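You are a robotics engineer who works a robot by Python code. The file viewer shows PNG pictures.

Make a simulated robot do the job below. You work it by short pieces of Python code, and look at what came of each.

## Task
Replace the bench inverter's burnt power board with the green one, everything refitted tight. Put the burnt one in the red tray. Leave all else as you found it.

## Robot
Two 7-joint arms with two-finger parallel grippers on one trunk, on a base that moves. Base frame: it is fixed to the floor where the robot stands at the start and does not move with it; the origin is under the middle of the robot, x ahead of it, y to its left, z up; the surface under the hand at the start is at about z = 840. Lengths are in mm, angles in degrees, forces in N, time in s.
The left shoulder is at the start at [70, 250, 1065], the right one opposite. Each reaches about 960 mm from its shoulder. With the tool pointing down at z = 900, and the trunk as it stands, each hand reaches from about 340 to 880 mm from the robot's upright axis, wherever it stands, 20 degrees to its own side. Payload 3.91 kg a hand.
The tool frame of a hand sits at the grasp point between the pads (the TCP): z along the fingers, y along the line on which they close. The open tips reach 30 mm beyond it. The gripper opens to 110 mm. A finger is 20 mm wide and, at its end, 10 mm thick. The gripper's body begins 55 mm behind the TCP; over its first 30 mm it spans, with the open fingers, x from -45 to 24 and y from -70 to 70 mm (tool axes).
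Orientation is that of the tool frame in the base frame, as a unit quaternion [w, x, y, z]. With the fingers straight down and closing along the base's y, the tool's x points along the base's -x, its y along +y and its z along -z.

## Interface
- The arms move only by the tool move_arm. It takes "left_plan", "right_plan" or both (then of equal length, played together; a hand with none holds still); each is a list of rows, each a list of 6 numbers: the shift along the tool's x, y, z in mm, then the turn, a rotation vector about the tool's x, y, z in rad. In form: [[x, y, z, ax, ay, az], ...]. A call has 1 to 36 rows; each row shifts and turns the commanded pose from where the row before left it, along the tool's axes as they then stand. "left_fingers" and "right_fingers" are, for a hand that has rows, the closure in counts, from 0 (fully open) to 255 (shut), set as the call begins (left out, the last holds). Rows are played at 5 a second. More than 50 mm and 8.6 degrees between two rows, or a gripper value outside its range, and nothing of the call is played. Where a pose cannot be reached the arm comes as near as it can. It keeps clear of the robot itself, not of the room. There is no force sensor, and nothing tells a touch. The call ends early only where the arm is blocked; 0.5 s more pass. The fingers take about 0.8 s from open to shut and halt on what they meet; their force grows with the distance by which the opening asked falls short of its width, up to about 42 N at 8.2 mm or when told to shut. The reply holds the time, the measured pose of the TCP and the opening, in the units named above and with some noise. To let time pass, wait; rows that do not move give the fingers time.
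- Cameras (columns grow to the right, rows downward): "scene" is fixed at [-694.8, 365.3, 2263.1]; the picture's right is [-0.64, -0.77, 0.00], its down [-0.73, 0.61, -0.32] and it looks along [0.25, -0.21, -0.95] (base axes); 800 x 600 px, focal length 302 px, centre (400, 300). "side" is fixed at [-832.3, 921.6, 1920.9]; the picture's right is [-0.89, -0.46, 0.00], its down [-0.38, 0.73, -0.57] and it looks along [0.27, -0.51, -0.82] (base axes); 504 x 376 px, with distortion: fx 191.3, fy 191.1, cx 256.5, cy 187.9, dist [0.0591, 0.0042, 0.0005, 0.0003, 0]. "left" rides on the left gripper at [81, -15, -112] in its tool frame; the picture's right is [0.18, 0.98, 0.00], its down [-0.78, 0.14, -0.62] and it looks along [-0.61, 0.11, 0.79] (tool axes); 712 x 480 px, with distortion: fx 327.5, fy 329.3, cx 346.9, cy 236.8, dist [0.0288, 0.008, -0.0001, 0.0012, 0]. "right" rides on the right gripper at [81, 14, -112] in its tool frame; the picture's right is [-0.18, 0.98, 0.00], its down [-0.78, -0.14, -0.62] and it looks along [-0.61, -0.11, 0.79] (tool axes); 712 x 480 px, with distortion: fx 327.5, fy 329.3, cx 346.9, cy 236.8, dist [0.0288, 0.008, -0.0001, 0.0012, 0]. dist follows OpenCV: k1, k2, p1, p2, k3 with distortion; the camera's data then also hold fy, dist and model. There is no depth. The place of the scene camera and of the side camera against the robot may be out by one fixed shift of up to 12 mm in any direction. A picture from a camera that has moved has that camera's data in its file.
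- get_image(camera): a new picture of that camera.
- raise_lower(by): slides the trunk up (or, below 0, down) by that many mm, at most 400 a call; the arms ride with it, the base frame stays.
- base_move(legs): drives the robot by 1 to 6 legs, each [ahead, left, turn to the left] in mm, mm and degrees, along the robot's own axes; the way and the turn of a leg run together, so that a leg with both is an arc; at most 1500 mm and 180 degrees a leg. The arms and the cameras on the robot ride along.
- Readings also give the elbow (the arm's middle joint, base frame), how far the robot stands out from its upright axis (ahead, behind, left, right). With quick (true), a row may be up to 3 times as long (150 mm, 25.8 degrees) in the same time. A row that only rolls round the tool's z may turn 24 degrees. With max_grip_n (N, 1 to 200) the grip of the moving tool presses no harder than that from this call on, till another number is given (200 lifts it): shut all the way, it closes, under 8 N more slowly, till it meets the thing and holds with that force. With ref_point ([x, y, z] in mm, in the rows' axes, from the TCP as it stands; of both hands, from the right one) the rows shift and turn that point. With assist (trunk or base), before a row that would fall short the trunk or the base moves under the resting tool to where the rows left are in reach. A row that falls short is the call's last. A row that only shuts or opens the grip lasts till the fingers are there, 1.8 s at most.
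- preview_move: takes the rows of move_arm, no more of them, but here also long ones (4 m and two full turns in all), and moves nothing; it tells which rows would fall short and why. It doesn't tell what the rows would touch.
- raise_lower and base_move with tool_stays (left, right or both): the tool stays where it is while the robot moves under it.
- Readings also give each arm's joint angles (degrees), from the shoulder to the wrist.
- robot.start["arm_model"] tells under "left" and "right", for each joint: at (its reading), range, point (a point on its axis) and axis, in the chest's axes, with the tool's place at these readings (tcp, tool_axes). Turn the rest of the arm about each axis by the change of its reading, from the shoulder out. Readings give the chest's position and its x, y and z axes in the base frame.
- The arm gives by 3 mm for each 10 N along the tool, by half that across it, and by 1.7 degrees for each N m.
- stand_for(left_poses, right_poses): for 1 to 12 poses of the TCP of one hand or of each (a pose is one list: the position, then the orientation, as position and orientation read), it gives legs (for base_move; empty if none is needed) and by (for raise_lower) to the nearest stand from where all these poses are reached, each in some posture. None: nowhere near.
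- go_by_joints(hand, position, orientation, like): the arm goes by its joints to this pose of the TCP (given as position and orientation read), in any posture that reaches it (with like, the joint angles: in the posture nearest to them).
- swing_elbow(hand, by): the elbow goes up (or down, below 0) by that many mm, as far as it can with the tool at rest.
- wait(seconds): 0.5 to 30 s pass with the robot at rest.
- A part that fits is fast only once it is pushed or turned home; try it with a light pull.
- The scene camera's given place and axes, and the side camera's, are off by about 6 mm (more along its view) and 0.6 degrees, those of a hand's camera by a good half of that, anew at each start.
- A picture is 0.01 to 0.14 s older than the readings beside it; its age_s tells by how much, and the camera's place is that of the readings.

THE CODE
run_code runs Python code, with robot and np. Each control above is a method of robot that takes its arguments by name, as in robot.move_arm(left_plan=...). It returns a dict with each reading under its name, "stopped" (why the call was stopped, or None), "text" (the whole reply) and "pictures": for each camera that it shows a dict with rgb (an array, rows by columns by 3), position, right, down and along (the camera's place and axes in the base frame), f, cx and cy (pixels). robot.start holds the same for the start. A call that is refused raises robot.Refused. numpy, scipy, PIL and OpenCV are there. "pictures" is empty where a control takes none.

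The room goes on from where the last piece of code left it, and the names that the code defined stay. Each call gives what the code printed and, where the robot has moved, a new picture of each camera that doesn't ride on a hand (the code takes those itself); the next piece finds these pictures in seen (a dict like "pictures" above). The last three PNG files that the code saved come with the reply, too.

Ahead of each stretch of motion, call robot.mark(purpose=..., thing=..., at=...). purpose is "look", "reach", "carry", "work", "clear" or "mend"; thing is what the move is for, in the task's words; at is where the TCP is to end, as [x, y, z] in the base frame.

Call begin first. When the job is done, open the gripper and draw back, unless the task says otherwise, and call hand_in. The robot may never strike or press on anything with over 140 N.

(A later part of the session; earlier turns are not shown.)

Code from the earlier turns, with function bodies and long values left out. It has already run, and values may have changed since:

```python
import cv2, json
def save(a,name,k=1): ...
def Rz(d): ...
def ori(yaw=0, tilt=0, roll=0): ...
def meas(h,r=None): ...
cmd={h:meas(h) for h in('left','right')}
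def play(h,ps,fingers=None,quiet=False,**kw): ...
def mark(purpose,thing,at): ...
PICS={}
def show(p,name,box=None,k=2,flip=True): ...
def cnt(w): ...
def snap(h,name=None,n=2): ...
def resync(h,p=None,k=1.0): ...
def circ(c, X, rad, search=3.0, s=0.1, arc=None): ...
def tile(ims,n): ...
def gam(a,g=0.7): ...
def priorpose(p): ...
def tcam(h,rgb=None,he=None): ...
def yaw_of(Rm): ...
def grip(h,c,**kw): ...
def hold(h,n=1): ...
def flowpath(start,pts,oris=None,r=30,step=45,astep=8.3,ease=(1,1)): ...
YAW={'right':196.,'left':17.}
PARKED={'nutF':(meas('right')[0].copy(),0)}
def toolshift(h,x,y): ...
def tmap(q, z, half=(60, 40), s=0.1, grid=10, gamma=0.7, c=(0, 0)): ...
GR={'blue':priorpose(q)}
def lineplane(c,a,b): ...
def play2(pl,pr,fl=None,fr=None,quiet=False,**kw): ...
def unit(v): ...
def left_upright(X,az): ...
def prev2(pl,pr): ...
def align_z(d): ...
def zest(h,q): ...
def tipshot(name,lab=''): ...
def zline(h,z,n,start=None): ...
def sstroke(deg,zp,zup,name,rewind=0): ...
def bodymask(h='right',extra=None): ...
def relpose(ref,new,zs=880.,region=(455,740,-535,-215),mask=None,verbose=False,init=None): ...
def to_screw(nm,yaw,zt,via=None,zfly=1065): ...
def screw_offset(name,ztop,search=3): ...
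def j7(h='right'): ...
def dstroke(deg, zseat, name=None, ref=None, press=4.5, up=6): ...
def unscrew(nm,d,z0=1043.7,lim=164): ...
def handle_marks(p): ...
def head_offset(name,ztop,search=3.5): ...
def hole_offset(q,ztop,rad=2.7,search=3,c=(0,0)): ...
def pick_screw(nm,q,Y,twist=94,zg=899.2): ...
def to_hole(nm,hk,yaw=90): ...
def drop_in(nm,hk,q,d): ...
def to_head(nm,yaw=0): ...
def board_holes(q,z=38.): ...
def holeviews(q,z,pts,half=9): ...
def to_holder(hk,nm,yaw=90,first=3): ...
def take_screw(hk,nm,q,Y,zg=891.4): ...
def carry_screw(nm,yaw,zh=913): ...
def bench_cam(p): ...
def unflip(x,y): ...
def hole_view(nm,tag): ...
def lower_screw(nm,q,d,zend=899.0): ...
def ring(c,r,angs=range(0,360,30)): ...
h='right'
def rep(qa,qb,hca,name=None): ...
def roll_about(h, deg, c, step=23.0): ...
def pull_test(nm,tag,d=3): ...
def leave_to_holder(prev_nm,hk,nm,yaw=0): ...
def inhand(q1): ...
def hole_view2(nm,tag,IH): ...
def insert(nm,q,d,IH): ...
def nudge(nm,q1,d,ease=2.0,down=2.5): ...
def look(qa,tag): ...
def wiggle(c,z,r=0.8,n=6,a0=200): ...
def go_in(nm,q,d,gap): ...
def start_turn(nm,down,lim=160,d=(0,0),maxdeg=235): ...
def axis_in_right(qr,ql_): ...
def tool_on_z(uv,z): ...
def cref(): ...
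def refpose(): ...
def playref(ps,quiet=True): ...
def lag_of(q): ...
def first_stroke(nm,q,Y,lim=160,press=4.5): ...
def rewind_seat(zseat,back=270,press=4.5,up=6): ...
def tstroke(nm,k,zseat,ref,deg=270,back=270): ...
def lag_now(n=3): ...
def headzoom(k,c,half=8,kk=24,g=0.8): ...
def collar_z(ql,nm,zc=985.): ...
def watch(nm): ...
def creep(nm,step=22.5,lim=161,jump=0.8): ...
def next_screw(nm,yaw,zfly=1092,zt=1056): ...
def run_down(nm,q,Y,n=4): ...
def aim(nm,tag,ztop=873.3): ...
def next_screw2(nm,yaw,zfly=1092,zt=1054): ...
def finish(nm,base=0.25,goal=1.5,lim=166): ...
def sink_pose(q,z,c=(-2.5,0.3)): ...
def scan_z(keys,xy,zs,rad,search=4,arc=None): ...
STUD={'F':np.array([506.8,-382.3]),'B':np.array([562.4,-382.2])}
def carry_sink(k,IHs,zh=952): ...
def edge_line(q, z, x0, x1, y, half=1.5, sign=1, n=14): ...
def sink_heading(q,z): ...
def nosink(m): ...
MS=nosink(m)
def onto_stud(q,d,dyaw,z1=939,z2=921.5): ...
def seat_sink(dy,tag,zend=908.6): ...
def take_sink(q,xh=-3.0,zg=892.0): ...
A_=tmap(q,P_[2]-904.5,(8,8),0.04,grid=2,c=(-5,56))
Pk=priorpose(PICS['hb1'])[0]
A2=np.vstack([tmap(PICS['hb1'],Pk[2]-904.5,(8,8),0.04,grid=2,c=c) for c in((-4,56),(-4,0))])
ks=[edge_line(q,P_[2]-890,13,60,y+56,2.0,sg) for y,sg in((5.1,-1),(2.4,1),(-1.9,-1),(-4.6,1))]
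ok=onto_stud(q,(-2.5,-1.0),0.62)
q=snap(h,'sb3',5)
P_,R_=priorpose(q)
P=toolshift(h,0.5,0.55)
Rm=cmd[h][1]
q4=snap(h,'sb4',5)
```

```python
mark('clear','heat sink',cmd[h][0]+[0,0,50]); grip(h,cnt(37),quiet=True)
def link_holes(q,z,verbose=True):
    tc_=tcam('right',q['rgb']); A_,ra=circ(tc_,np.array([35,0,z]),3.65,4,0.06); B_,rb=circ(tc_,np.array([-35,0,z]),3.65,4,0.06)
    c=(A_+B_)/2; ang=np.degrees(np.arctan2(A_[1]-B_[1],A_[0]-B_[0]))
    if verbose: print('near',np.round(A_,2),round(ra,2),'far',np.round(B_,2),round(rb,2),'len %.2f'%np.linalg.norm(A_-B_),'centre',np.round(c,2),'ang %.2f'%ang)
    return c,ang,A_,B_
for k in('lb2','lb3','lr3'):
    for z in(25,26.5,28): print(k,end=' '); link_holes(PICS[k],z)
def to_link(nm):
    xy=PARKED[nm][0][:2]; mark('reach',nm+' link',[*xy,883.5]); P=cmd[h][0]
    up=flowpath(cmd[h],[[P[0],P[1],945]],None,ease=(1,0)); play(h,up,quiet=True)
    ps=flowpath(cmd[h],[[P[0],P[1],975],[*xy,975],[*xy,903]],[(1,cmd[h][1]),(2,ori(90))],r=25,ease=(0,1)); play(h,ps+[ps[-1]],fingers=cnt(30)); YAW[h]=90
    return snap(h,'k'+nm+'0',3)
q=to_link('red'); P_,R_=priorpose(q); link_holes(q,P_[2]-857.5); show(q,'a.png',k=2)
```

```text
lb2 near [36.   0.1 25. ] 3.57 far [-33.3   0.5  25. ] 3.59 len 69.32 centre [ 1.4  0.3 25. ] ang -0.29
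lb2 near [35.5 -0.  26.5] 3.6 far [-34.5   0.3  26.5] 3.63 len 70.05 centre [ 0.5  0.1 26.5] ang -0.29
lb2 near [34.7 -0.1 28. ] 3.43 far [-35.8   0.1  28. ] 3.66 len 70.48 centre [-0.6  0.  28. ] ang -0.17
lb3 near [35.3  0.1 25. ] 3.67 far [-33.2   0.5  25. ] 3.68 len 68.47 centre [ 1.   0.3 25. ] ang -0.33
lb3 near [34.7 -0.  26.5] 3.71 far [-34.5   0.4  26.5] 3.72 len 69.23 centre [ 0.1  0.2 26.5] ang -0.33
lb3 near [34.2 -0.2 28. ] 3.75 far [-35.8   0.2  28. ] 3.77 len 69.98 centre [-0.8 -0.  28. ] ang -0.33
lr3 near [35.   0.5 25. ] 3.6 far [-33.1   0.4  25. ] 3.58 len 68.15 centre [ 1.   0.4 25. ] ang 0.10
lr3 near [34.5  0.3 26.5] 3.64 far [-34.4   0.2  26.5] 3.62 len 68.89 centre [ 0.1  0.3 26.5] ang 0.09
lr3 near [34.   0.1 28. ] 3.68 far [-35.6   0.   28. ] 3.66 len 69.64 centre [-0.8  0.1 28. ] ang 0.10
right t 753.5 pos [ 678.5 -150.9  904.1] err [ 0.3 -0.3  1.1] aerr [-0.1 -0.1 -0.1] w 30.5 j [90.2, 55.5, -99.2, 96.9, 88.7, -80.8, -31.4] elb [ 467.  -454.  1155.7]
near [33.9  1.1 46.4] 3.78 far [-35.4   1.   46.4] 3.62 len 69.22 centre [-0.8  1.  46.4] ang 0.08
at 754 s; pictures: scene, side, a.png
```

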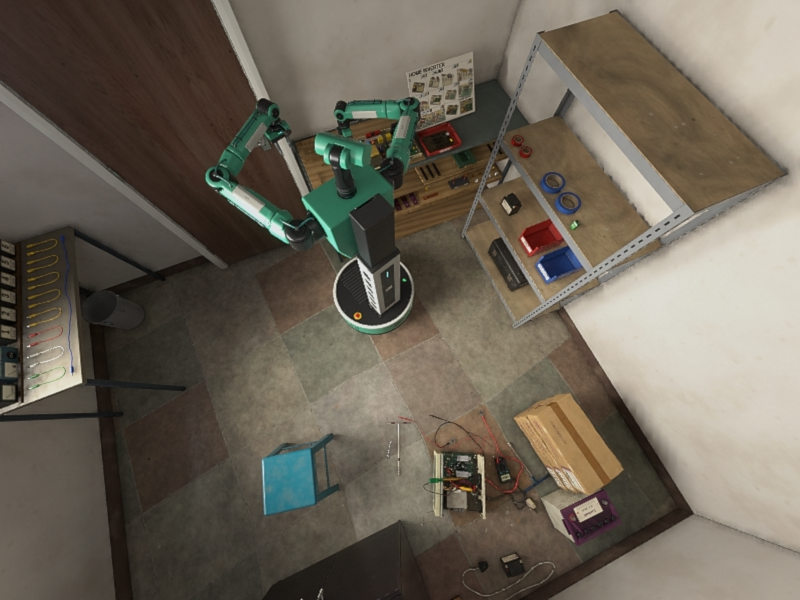

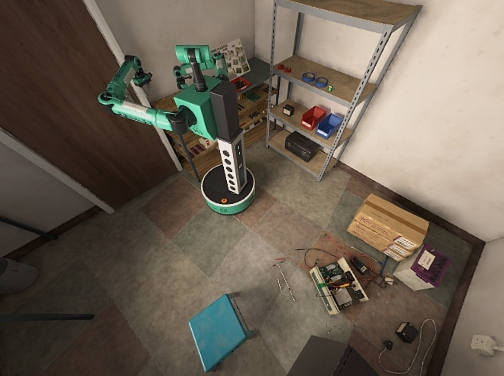

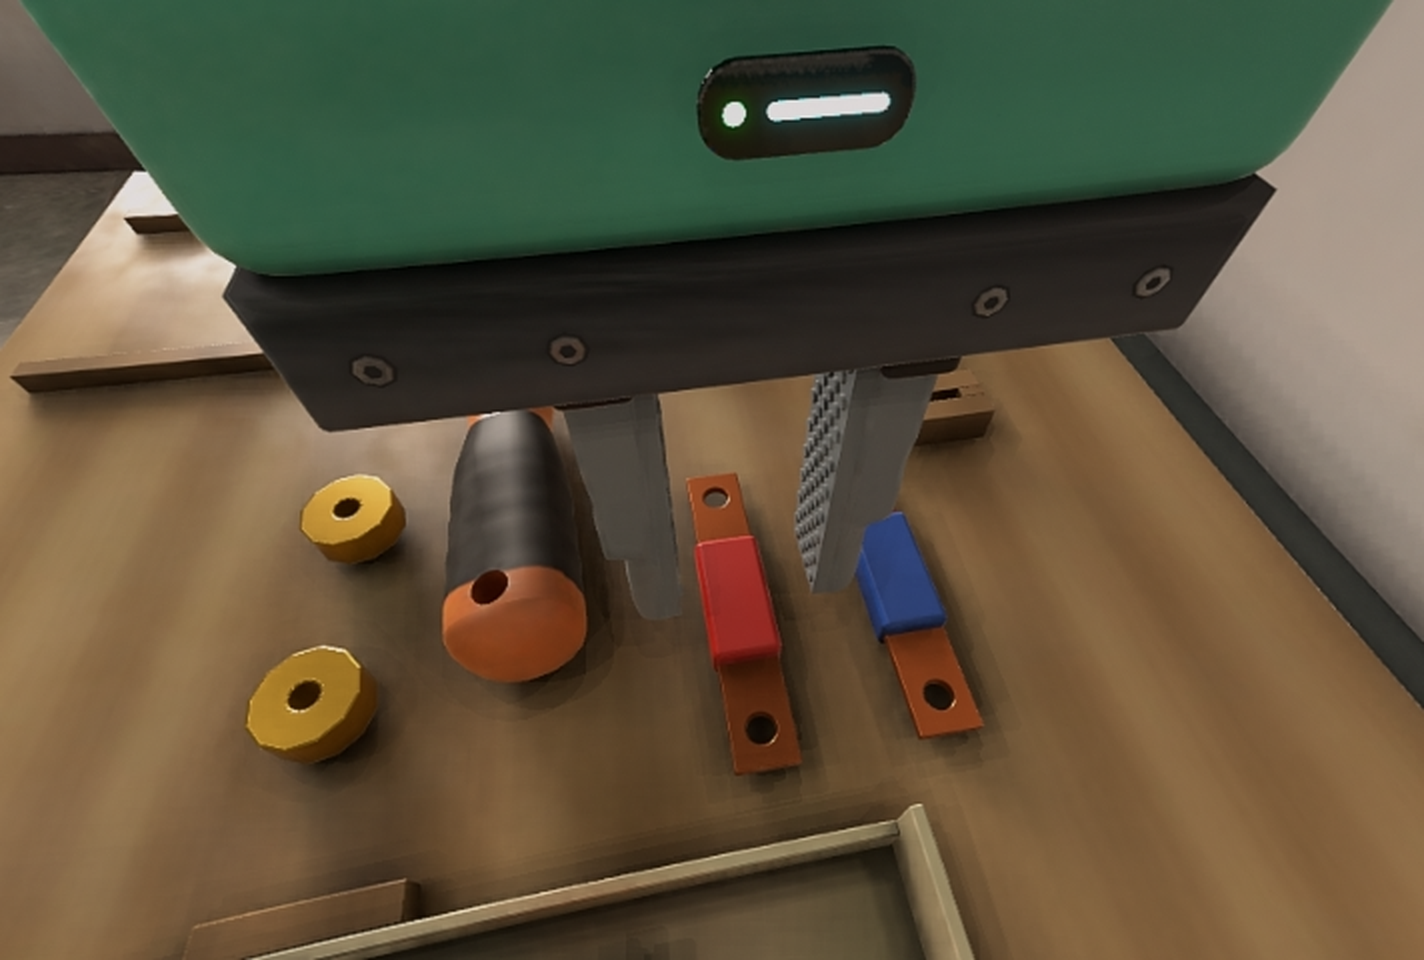

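```python
def take_link(nm,q,zg=884.0):
    P_,R_=priorpose(q); c,ang,_,_=link_holes(q,P_[2]-855.8); resync(h,q,0.8)
    P=toolshift(h,c[0],c[1]-0.1); Rm=cmd[h][1]@Rz(ang if abs(ang)>0.5 else 0)
    ps=flowpath(cmd[h],[[P[0],P[1],zg]],[(1,Rm)],step=12); play(h,ps+[ps[-1]],quiet=True)
    grip(h,255); q1=snap(h,'k'+nm+'1',3); z=priorpose(q1)[0][2]-855.8; return link_holes(q1,z)
def carry_link(nm,c,ang,zh=940):
    xy=np.array([STUD['F' if nm=='red' else 'B'][0],-347.2]); mark('carry',nm+' link',[*xy,922]); P=cmd[h][0]; Rm=ori(90)@Rz(-ang); t=xy-(Rm@np.array([c[0],c[1],0]))[:2]
    ps=flowpath(cmd[h],[[P[0],P[1],978],[t[0],t[1],978],[t[0],t[1],zh]],[(1,cmd[h][1]),(2,Rm)],r=[30,18],step=40); play(h,ps+[ps[-1]]*2); YAW[h]=90
    return snap(h,'k'+nm+'2',5)
c,ang,HA,HB=take_link('red',q)
q=carry_link('red',c,ang); show(q,'a.png',k=2); P_,R_=priorpose(q); print(P_); link_holes(q,c[2])
def link_views(q,dy):
    P_,R_=priorpose(q)
    return np.hstack([np.vstack([tmap(q,P_[2]-zz,(9,9),0.045,grid=2,c=cc_) for zz,cc_ in((903,(-35,y)),(904.5,(35,y)))]) for y in(0,dy)])
save(np.hstack([link_views(q,-56),link_views(PICS['lr1'],-56)]),'b.png')
```

```text
near [33.4  0.9 48.1] 3.83 far [-36.6   0.8  48.1] 3.65 len 69.99 centre [-1.6  0.9 48.1] ang 0.10
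right t 755.0 pos [ 678.1 -148.9  884.7] err [0.6 0.2 0.7] aerr [-0. -0. -0.] w 16.9 j [87.1, 54.8, -99.3, 96.2, 86.8, -78.4, -31.1] elb [ 468.5 -449.3 1151.8]
near [35.5  0.  28.2] 3.72 far [-34.3   0.1  28.2] 3.79 len 69.78 centre [ 0.6  0.  28.2] ang -0.05
right t 757.9 pos [ 506.5 -345.1  938.5] err [-0.3  1.5 -1.5] aerr [-0.1 -0.1 -0. ] w 16.9 j [89.6, 95.1, -95.4, 126.0, 86.4, -85.1, -41.9] elb [ 242.1 -607.1 1161.6]
[ 506.5 -345.6  938.5]
near [36.2  0.1 28.2] 3.64 far [-34.3   0.   28.2] 3.71 len 70.51 centre [ 0.9  0.  28.2] ang 0.05
at 758 s; pictures: scene, side, a.png, b.png
```

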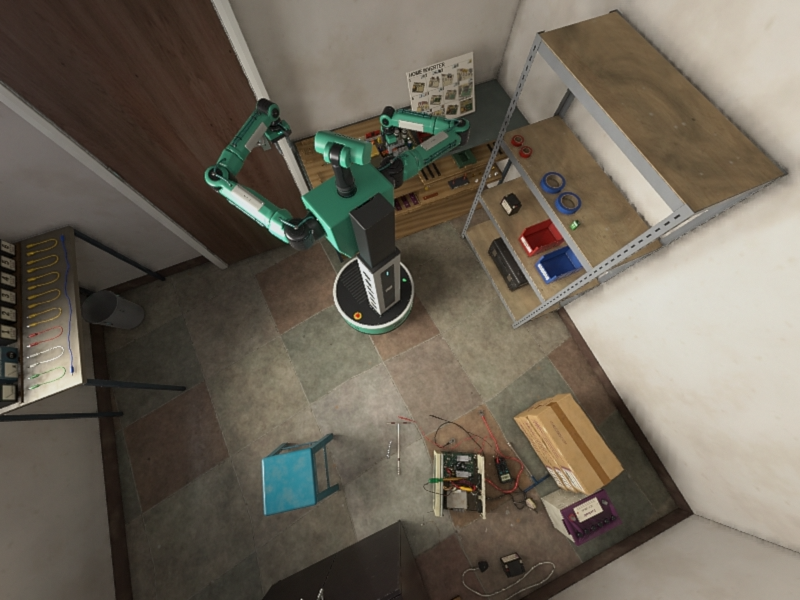

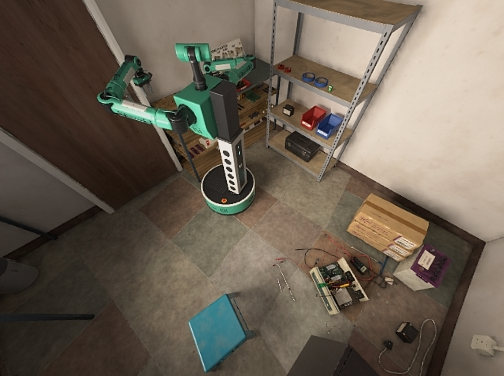

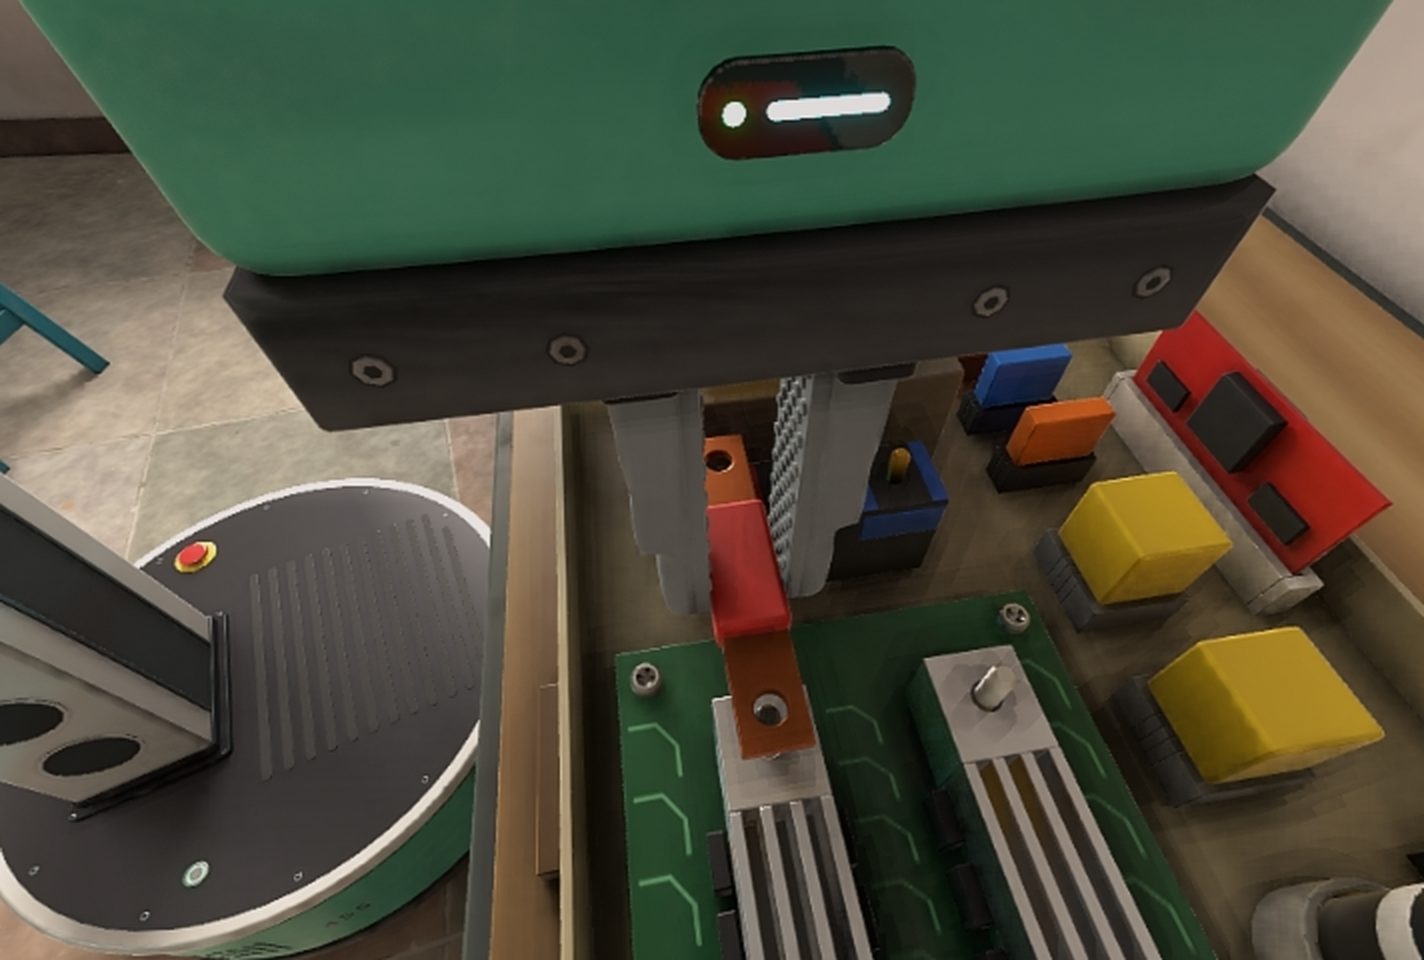

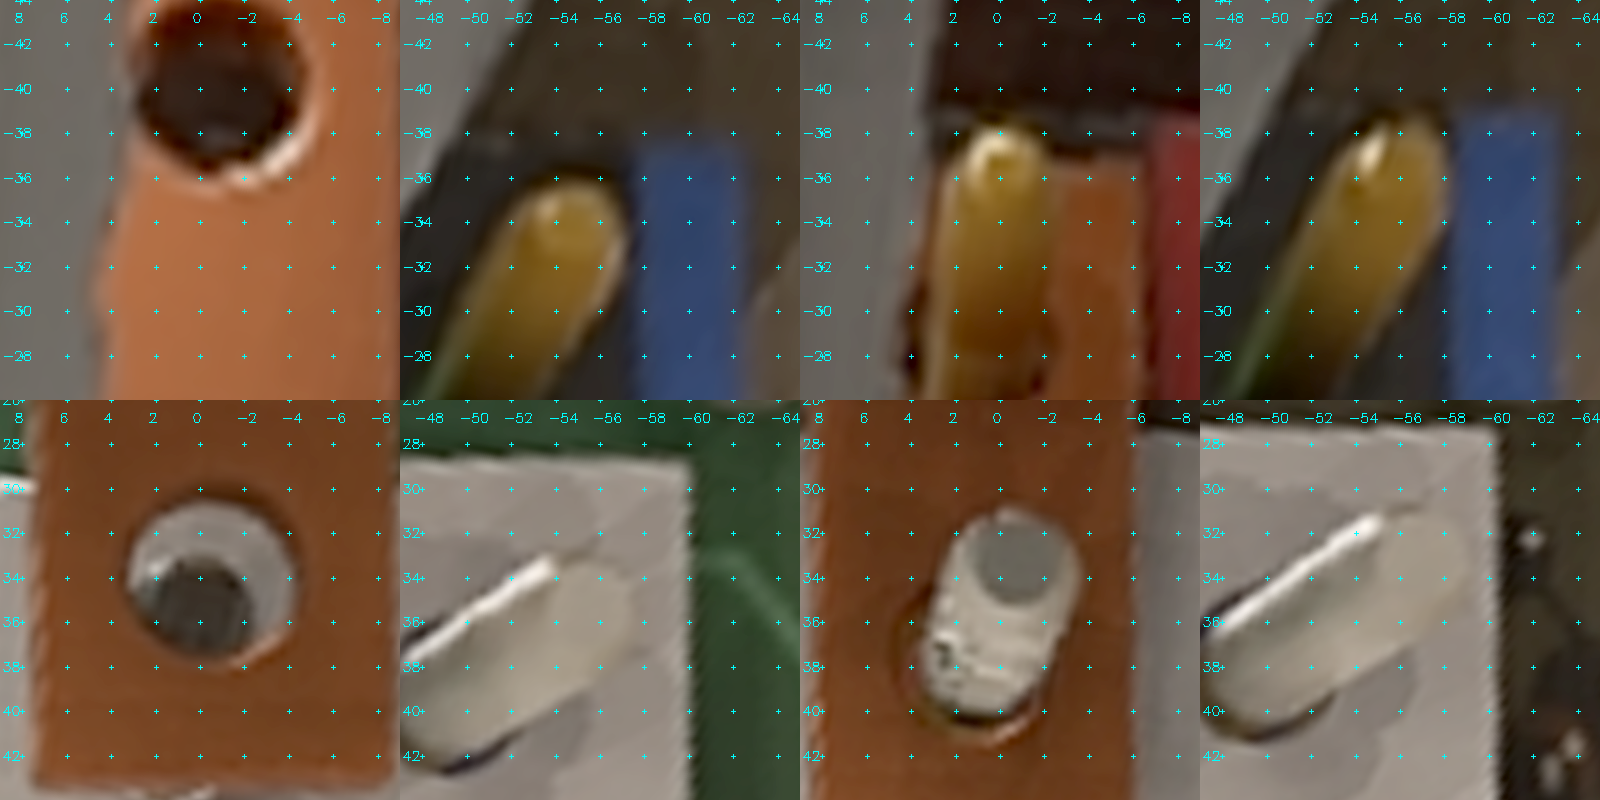

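```python
def seat_link(nm,q,d,dyaw,zend=920.8):
    resync(h,q,0.8); P=toolshift(h,d[0],d[1]); Rm=cmd[h][1]@Rz(dyaw); z0=cmd[h][0][2]
    play(h,[(np.array([P[0],P[1],z]),Rm) for z in(z0-0.5,936,933,930,927.5)])
    if meas(h)[0][2]-927.5>3.0: return None
    play(h,[(np.array([P[0],P[1],z]),Rm) for z in(924,zend,zend)])
    q1=snap(h,'k'+nm+'3',4); print('z',priorpose(q1)[0][2]); return q1
q1=seat_link('red',q,(0.1,0.55),-0.4)
q1=q1 or snap(h,None,3)
save(np.hstack([tmap(x,28.2,(50,18),0.1,grid=10,gamma=0.6) for x in(q1,PICS['lr1'])]),'a.png')
```

```text
right t 759.2 pos [ 506.5 -344.3  929. ] err [0.5 1.6 1.5] aerr [-0.   0.1  0.1] w 16.9 j [88.5, 94.9, -96.2, 125.9, 85.5, -83.6, -42.3] elb [ 243.8 -602.5 1162.4]
right t 759.9 pos [ 506.2 -345.6  922.7] err [0.2 0.3 1.9] aerr [-0.   0.1  0.1] w 16.9 j [87.8, 94.8, -96.7, 125.6, 84.9, -82.5, -42.4] elb [ 245.7 -607.4 1163.6]
z 922.3730754654578
at 760 s; pictures: scene, side, a.png
```

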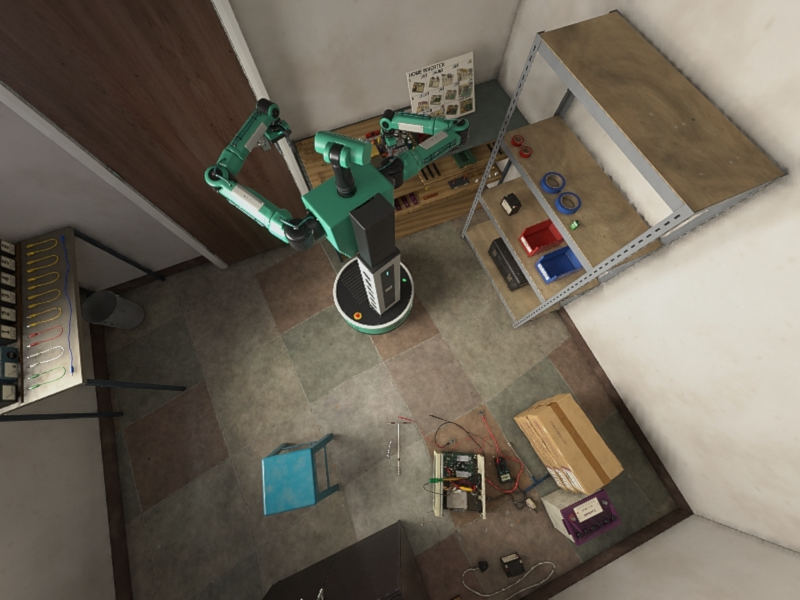

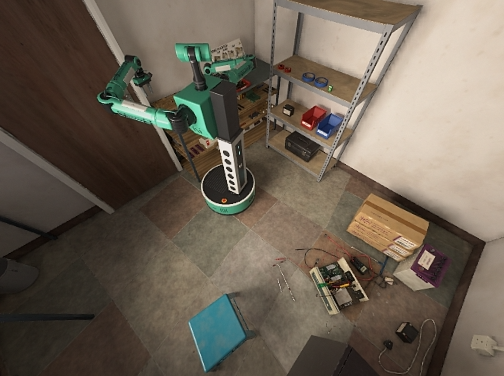

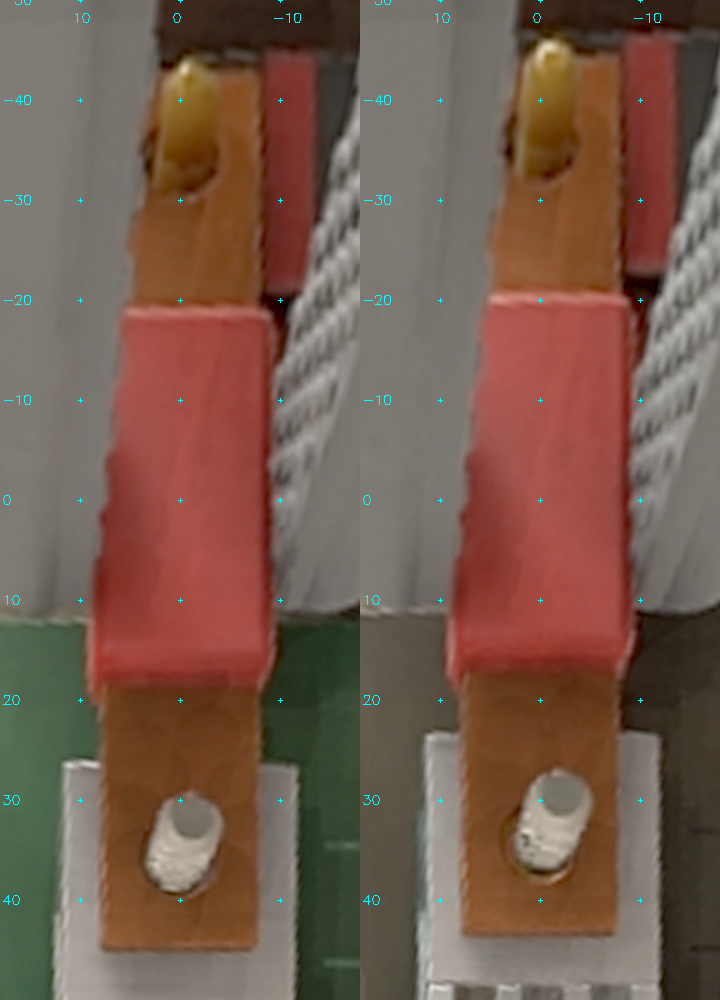

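```python
mark('clear','red link',cmd[h][0]+[0,0,40]); grip(h,cnt(30),quiet=True)
q=to_link('blue'); P_,R_=priorpose(q); c,ang,HA,HB=link_holes(q,P_[2]-855.8)
if np.linalg.norm(c[:2])<3.5 and abs(ang)<2 and abs(np.linalg.norm(HA-HB)-70)<1.2:
    c,ang,HA,HB=take_link('blue',q)
    q=carry_link('blue',c,ang); P_,R_=priorpose(q); print(P_); link_holes(q,c[2])
    save(np.hstack([link_views(q,56),link_views(PICS['lb1'],56)]),'b.png')
show(q,'a.png',k=2)
```

```text
right t 763.9 pos [ 725.2 -149.   903.5] err [2.5 0.4 0.5] aerr [0.1 0.2 0. ] w 30.5 j [89.7, 51.2, -99.4, 86.7, 90.5, -80.3, -37.5] elb [ 481.8 -426.  1159. ]
near [34.9  1.5 47.7] 3.92 far [-34.6   1.8  47.7] 3.75 len 69.45 centre [ 0.1  1.6 47.7] ang -0.21
near [34.9  1.5 47.7] 3.92 far [-34.6   1.8  47.7] 3.75 len 69.45 centre [ 0.1  1.6 47.7] ang -0.21
right t 765.4 pos [ 722.4 -150.   884.6] err [-0.7 -0.8  0.6] aerr [0.  0.2 0. ] w 16.5 j [87.9, 51.1, -99.5, 86.5, 89.5, -78.7, -37.4] elb [ 481.8 -424.8 1150.4]
near [34.7  0.  29. ] 3.64 far [-36.4   0.1  29. ] 3.78 len 71.08 centre [-0.8  0.1 29. ] ang -0.04
right t 768.3 pos [ 562.3 -348.2  938.5] err [-0.2 -0.2 -1.5] aerr [0.1 0.2 0. ] w 16.5 j [91.0, 89.0, -96.4, 116.6, 87.7, -85.0, -45.3] elb [ 284.4 -594.5 1163.4]
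[ 561.9 -348.   939.1]
near [34.5 -0.2 29. ] 3.64 far [-36.2  -0.1  29. ] 3.77 len 70.69 centre [-0.9 -0.1 29. ] ang -0.08
at 768 s; pictures: scene, side, b.png, a.png
```

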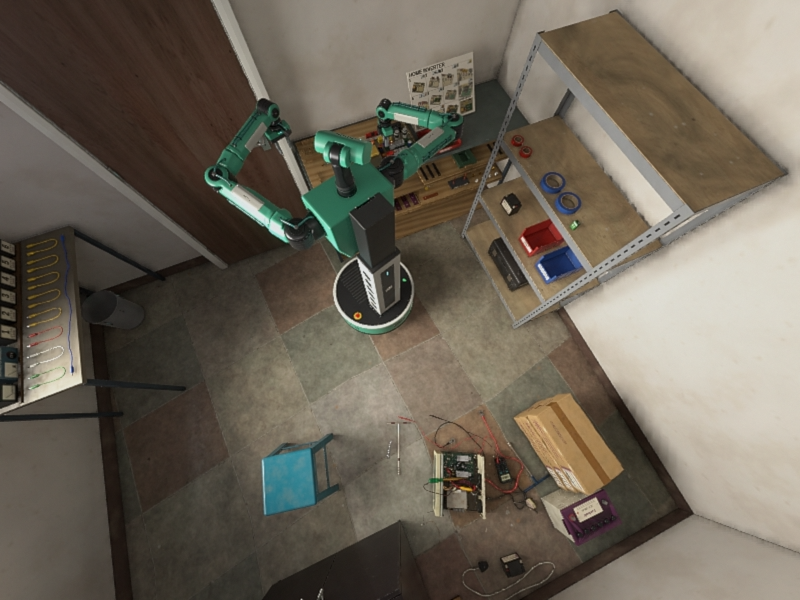

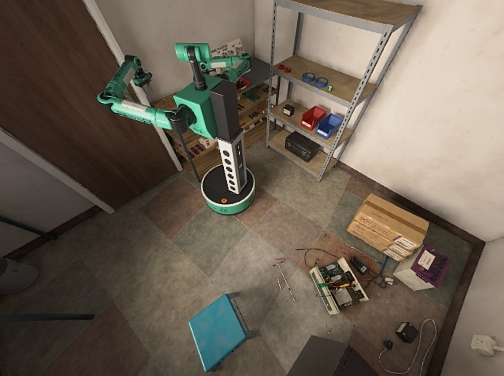

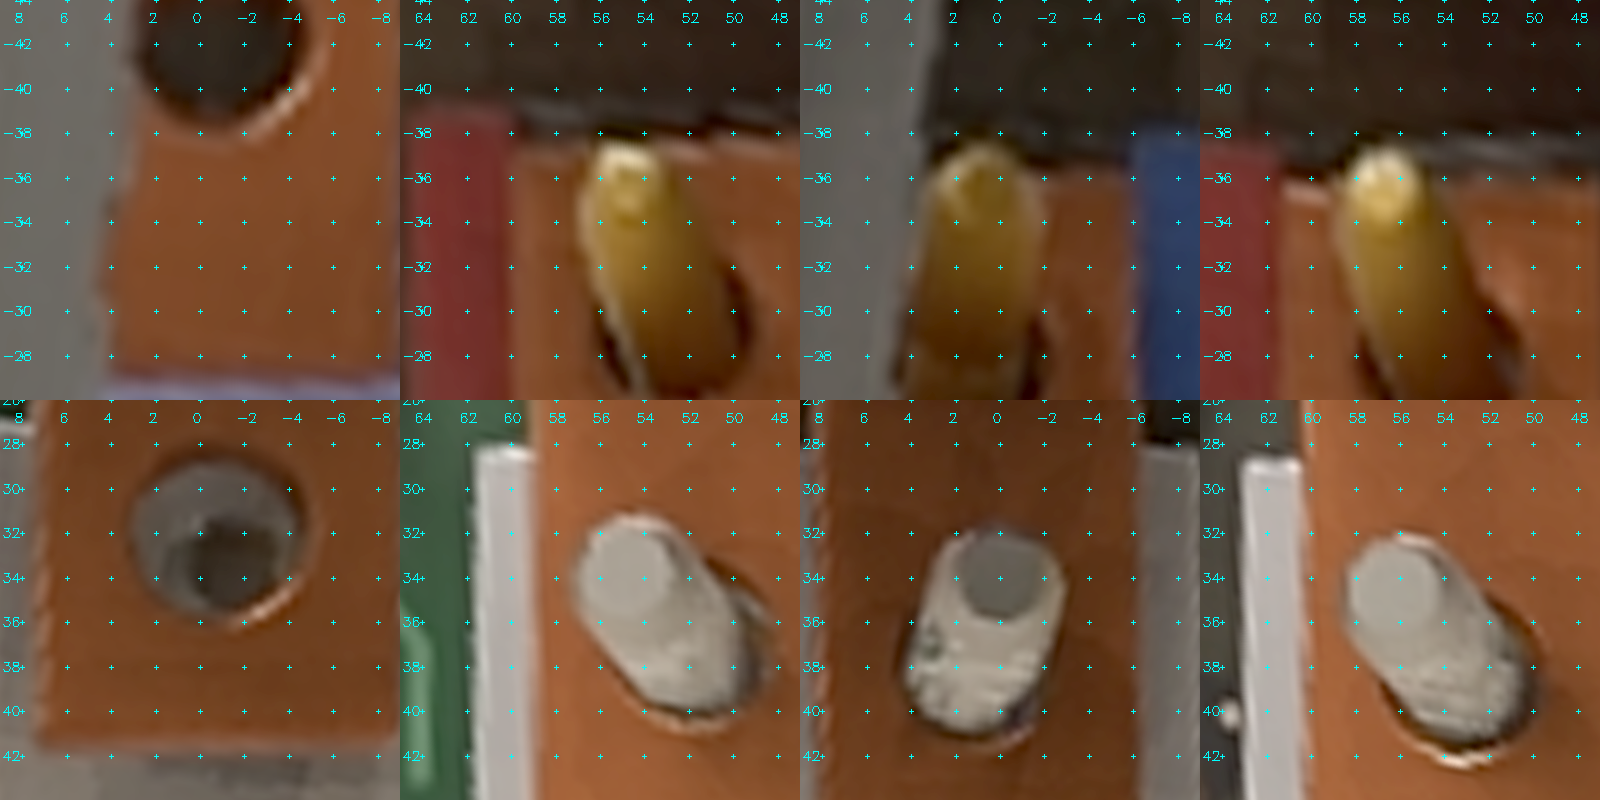

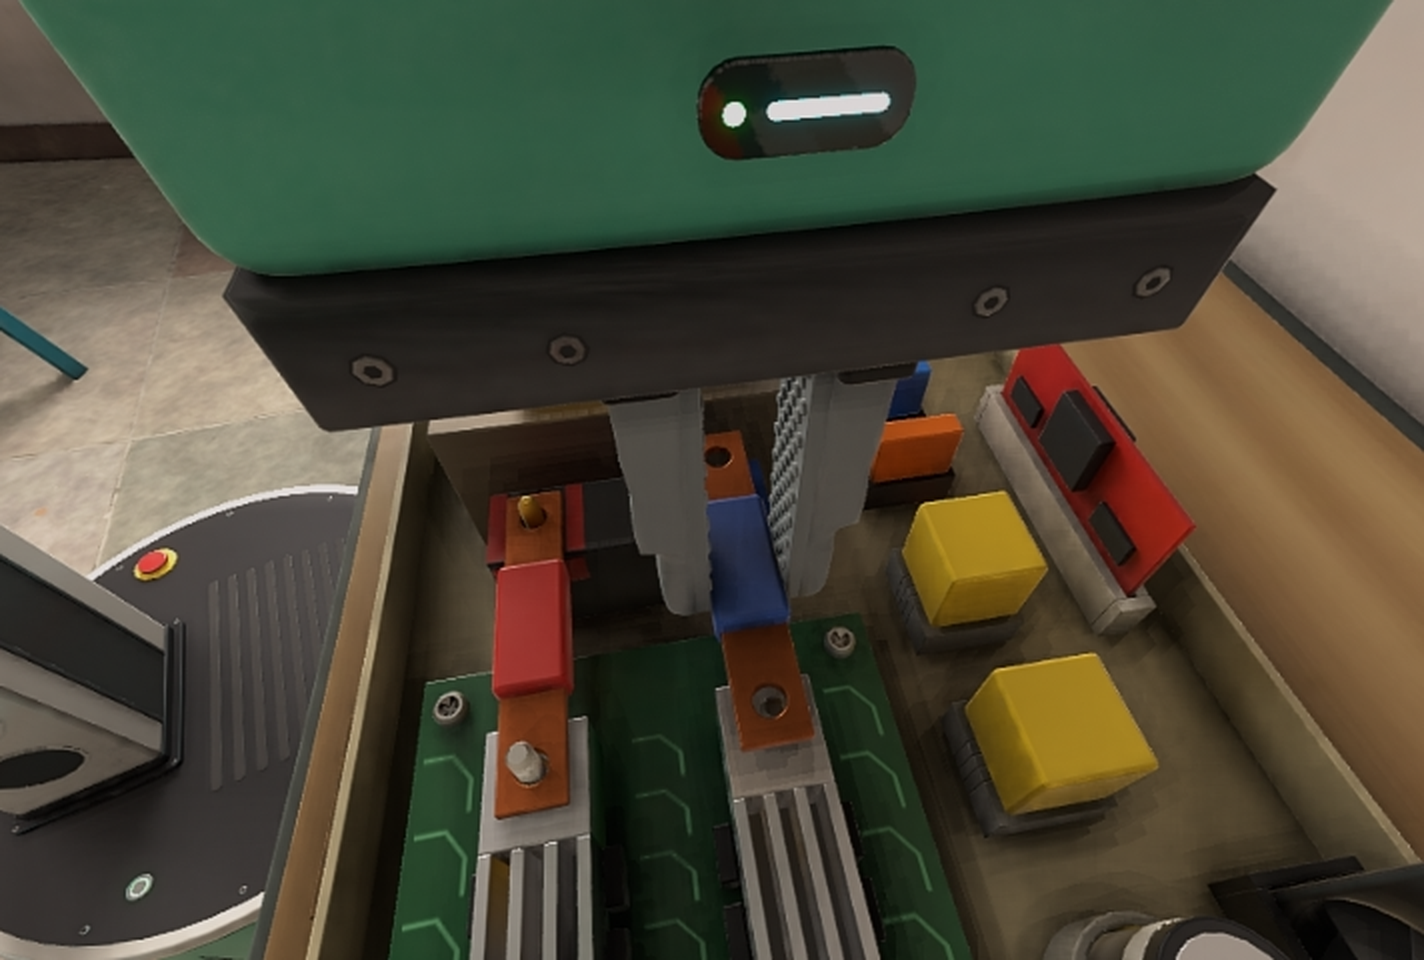

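```python
q1=seat_link('blue',q,(-0.7,-1.1),-0.1)
q1=q1 or snap(h,None,3)
save(np.hstack([tmap(x,28.2,(50,45),0.11,grid=10,gamma=0.6,c=(0,27)) for x in(q1,PICS['lb1'])]),'a.png')
for k in ['nf0','nf1','nf2','nf3','nf4','nf5','nf6','nf7','nf8','nf9','nf_up','nf_park','nf_down','nb0','nb1','nb_down']:
    p=PICS[k]; P_,R_=priorpose(p); print(k,p['t'],np.round(P_,1),round(yaw_of(R_),1),'lag %.2f'%((yaw_of(R_)-yaw_of(p['cmd'][1])+180)%360-180),'cmdz %.1f'%p['cmd'][0][2],p['w'])
save(tile([cv2.resize(gam(PICS[k]['rgb'])[::-1,::-1][120:420,200:560],(540,450)) for k in('nf0','nf1','nf9','nf_up','nf_down','nb1')],3),'b.png')
```

```text
right t 769.6 pos [ 563.  -348.1  927.5] err [-0.2 -0.8  0. ] aerr [-0.   0.1 -0.1] w 16.5 j [89.8, 88.7, -97.0, 116.2, 86.9, -83.4, -45.3] elb [ 286.5 -591.1 1164. ]
right t 770.3 pos [ 563.9 -347.4  921.8] err [ 0.8 -0.1  1. ] aerr [ 0.1 -0.  -0.1] w 16.5 j [89.2, 88.7, -97.3, 116.2, 86.5, -82.4, -45.3] elb [ 286.5 -591.1 1164. ]
z 921.8971906506638
nf0 8.5 [ 509.1 -382.8  946. ] -119.8 lag 0.19 cmdz 946.0 37.5
nf1 9.9 [ 506.9 -383.3  930.5] -120.1 lag -0.09 cmdz 930.5 23.0
nf2 10.8 [ 506.8 -383.   930.2] -72.8 lag 0.18 cmdz 930.5 22.1
nf3 12.4 [ 507.6 -382.7  930.1] 68.0 lag 0.01 cmdz 930.5 22.1
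nf4 13.9 [ 506.5 -383.   930.8] -163.9 lag 0.13 cmdz 930.5 22.1
nf5 14.4 [ 506.6 -383.1  930.7] -163.9 lag 0.15 cmdz 934.5 22.1
nf6 21.9 [ 506.8 -382.8  931.5] -163.7 lag 0.25 cmdz 935.5 22.1
nf7 30.0 [ 506.5 -382.5  931.8] -163.7 lag 0.30 cmdz 936.2 22.4
nf8 37.3 [ 506.8 -382.3  933.3] -164.2 lag -0.23 cmdz 936.9 22.2
nf9 45.0 [ 505.1 -381.6  936.5] -164.0 lag 0.04 cmdz 937.6 21.9
nf_up 46.2 [ 505.6 -382.4  959.2] -164.0 lag -0.02 cmdz 959.6 21.9
nf_park 52.6 [ 574.  -106.5  914.5] 0.0 lag 0.05 cmdz 915.0 21.9
nf_down 53.6 [ 572.5 -105.2  884.8] 0.0 lag -0.01 cmdz 881.0 21.9
nb0 58.3 [ 561.2 -381.6  945.9] -124.1 lag -0.07 cmdz 946.0 37.3
nb1 93.3 [ 563.2 -382.   937. ] -163.6 lag 0.39 cmdz 937.3 22.3
nb_down 99.3 [ 572.6 -160.   884.9] -0.1 lag -0.08 cmdz 883.2 22.3
at 770 s; pictures: scene, side, a.png, b.png
```

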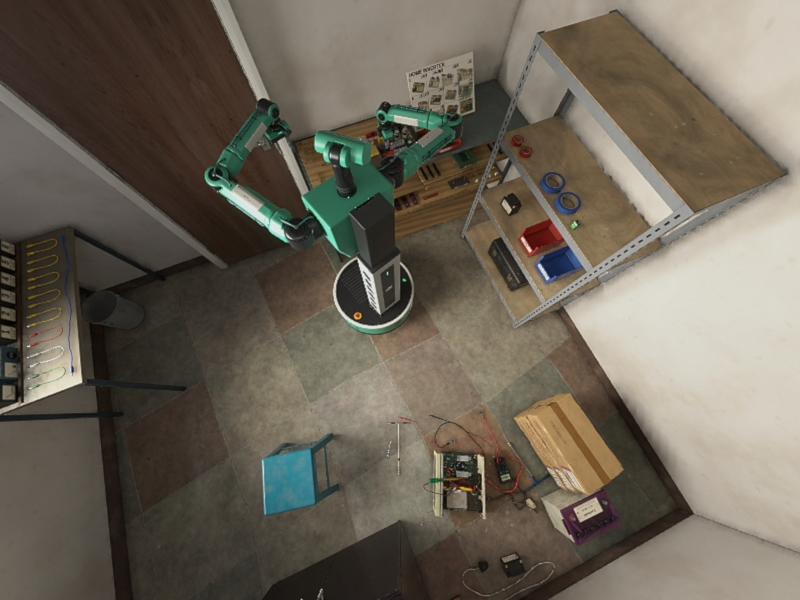

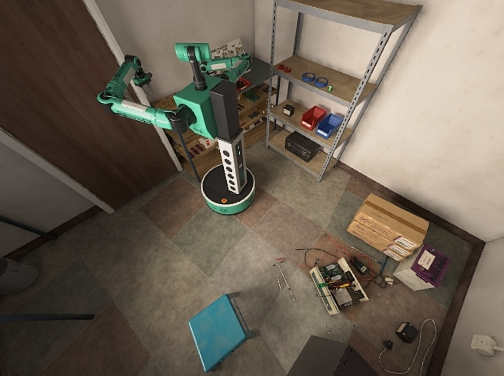

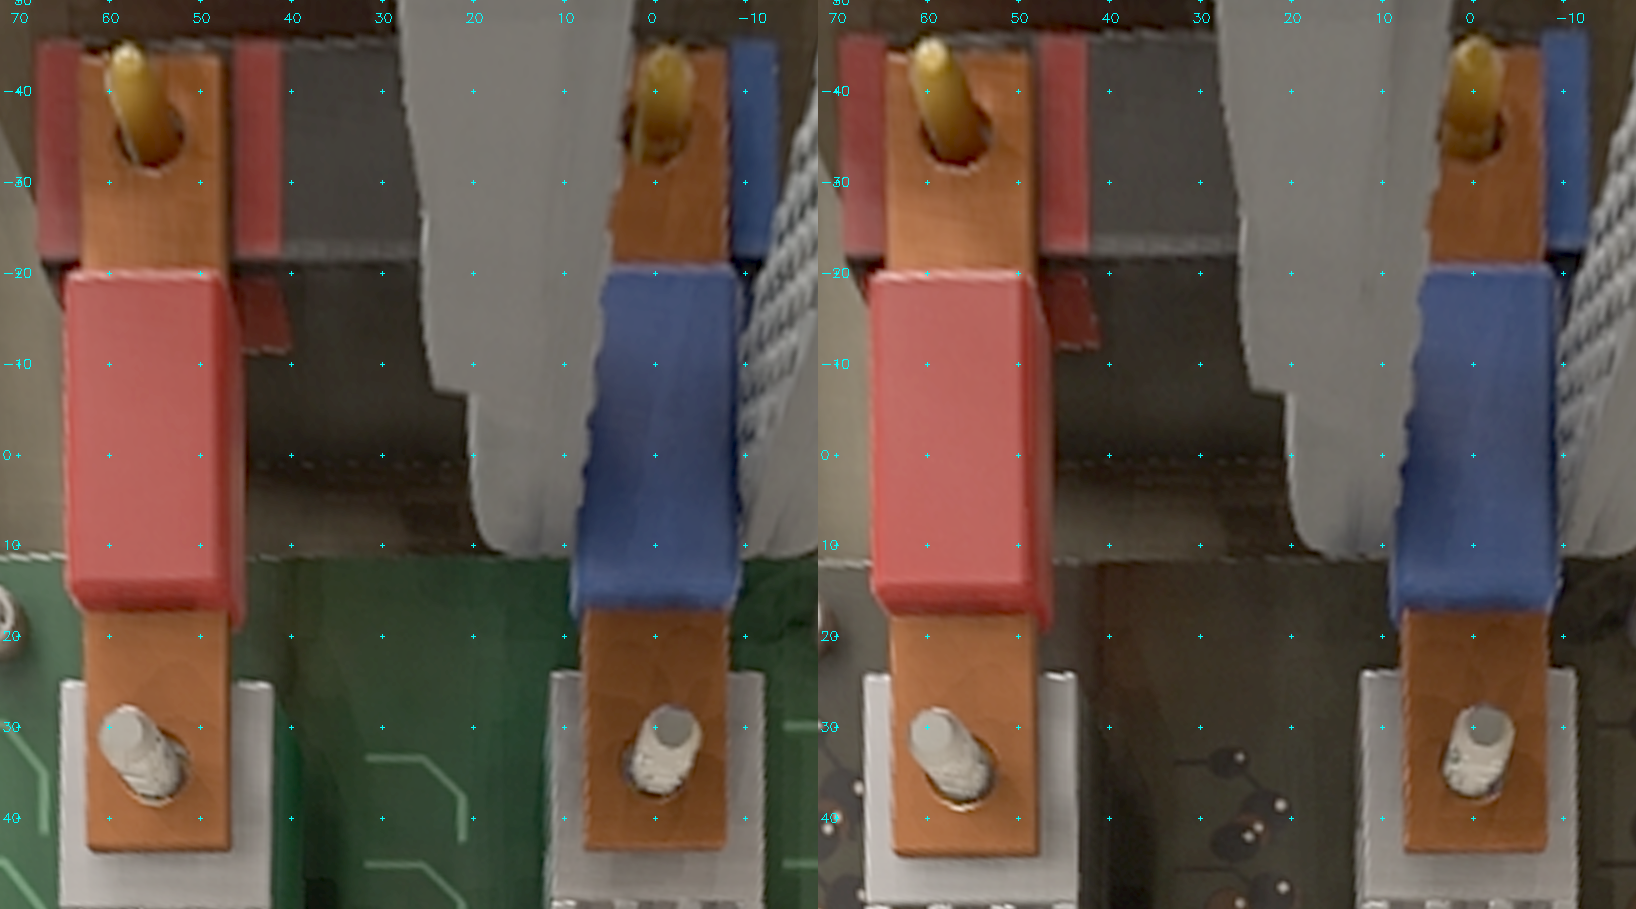

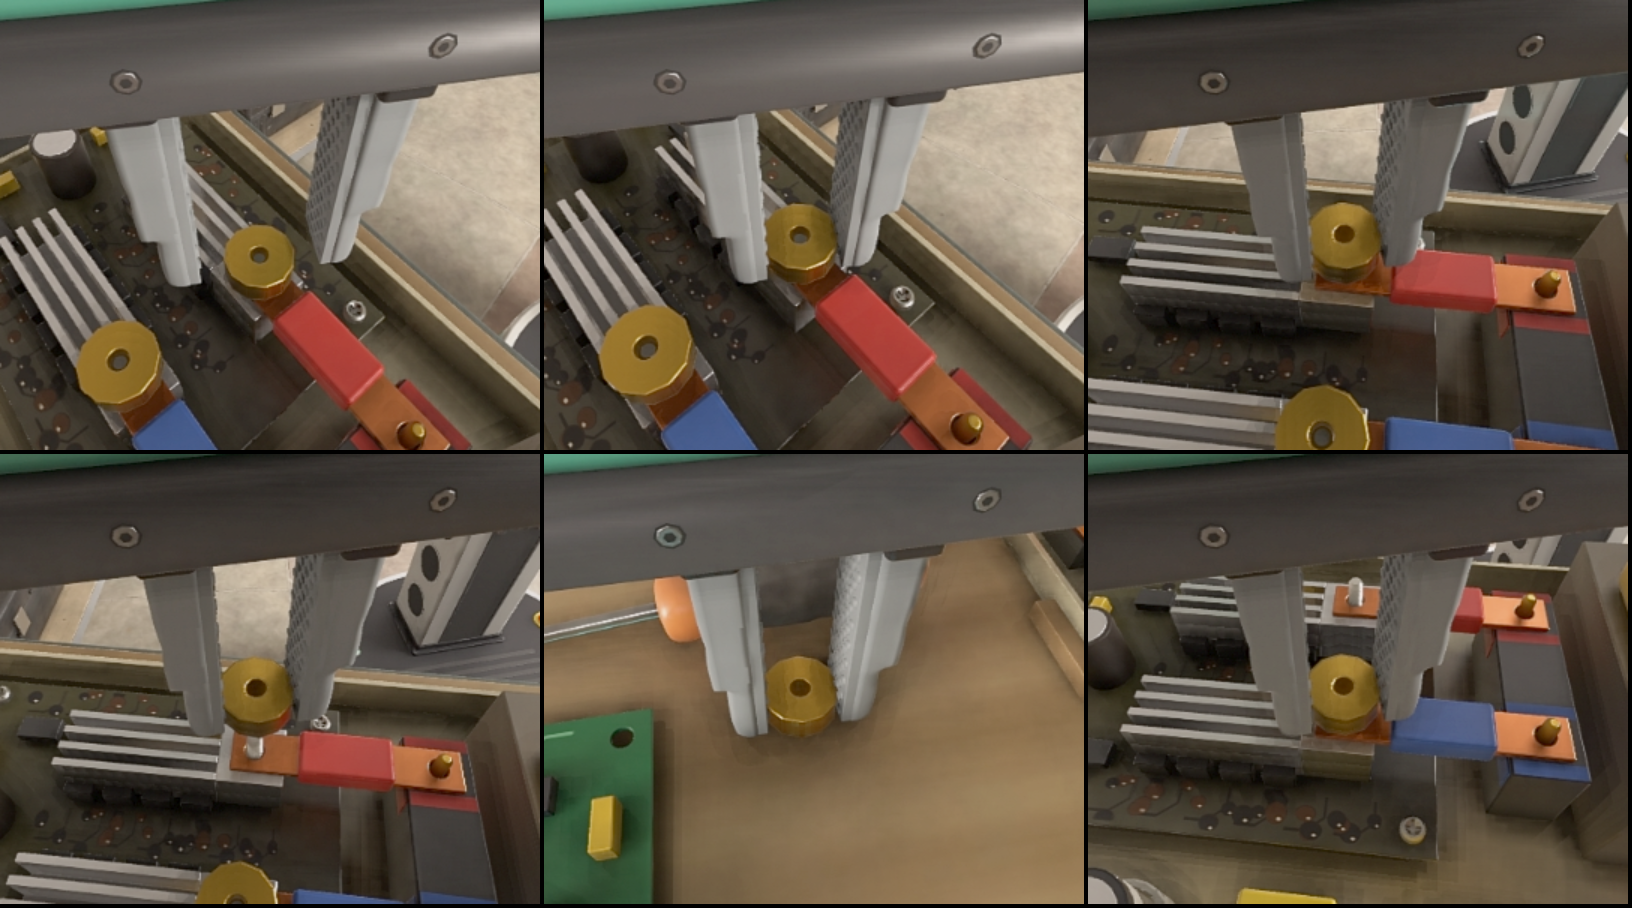

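```python
print(PARKED); print(STUD); print(GR); print(cmd['right'],YAW)
print([k for k in PICS if k.startswith('n')])
for k in PICS:
    if k.startswith('n'): print(k,PICS[k]['meas'][0],yaw_of(PICS[k]['meas'][1]),PICS[k]['w'])
```

```text
(start, pts, oris=None, r=30, step=45, astep=8.3, ease=(1, 1))
{'nutF': (array([ 571.9, -104.7,  885.1]), 0), 'nutB': (array([ 572.3, -160.5,  884.7]), 0), 'blue': (array([ 722.8, -149.4,  883.3]), 90), 'red': (array([ 678.2, -150.6,  884.1]), 90), 'hB': (array([ 517.1, -106. ,  892.9]), 90), 'hF': (array([ 462.1, -105.7,  891.9]), 90)}
{'F': array([ 506.8, -382.3]), 'B': array([ 562.4, -382.2])}
{'blue': (array([ 563. , -347.4,  922.1]), array([[-0., -1., -0.],
       [-1.,  0.,  0.],
       [-0.,  0., -1.]])), 'red': (array([ 506.5, -348.6,  922.8]), array([[-0., -1., -0.],
       [-1.,  0., -0.],
       [ 0.,  0., -1.]])), 'hB': (array([ 562.2, -385.8,  909.9]), array([[-0., -1.,  0.],
       [-1.,  0., -0.],
       [ 0., -0., -1.]])), 'hF': (array([ 506.7, -385.9,  909.9]), array([[-0., -1., -0.],
       [-1.,  0.,  0.],
       [-0.,  0., -1.]])), 'sd': (array([617.8, -78.7, 884.6]), array([[ 0.1, -1. ,  0. ],
       [-1. , -0.1,  0. ],
       [-0. , -0. , -1. ]])), 'board': (array([ 534.2, -487. ,  903.8]), array([[-1.,  0., -0.],
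       [ 0.,  1.,  0.],
       [ 0.,  0., -1.]]))}
(array([ 563.1, -347.3,  920.8]), array([[ 0., -1., -0.],
       [-1., -0.,  0.],
       [-0.,  0., -1.]])) {'right': 90, 'left': 17}
['nf0', 'nf1', 'nf2', 'nf3', 'nf4', 'nf5', 'nf6', 'nf7', 'nf8', 'nf9', 'nf_up', 'nf_park', 'nf_down', 'nb0', 'nb1', 'nb_down']
nf0 [ 509.2 -383.6  946. ] -119.82298009639636 37.5
nf1 [ 507.3 -383.   930.1] -120.0779235674642 23.0
nf2 [ 507.5 -382.9  930.2] -72.83808998543721 22.1
nf3 [ 507.5 -382.8  930.6] 68.03013435513797 22.1
nf4 [ 506.4 -383.2  931.6] -163.80212861399653 22.1
nf5 [ 506.4 -383.3  931.6] -163.80190106799662 22.1
nf6 [ 507.  -382.5  931.9] -163.80212861399653 22.1
nf7 [ 506.7 -381.8  932.2] -163.68754110374294 22.4
nf8 [ 506.7 -382.7  933.6] -164.260451271735 22.2
nf9 [ 505.2 -381.5  936.9] -163.91671291600088 21.9
nf_up [ 505.7 -381.9  959.2] -164.03129618683985 21.9
nf_park [ 572.9 -106.8  914.1] 0.09136688956906117 21.9
nf_down [ 571.9 -104.7  885.1] -0.022306674074734335 21.9
nb0 [ 560.8 -382.3  945.7] -124.10086247111416 37.3
nb1 [ 563.7 -382.1  936.9] -163.57306760351688 22.3
nb_down [ 572.3 -160.5  884.7] -0.021977968282112632 22.3
at 770 s; pictures: none, as the robot has not moved
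```

```python
h='right'
mark('clear','blue link',(563.1,-347.3,965))
P,Rm=cmd[h]
play(h,[(P+[0,0,0.8],Rm)]*3+zline(h,945,2,start=(P+[0,0,0.8],Rm)),fingers=cnt(30))
q=snap(h,'blue_rel',3)
show(q,'a.png',k=2)
```

```text
right t 772.0 pos [ 563.8 -347.8  945.8] err [ 0.7 -0.6  0.8] aerr [ 0.3  0.  -0.1] w 30.7 j [90.6, 89.0, -95.0, 116.5, 88.2, -85.7, -45.5] elb [ 283.7 -591.4 1162.3]
at 772 s; pictures: scene, side, a.png
```

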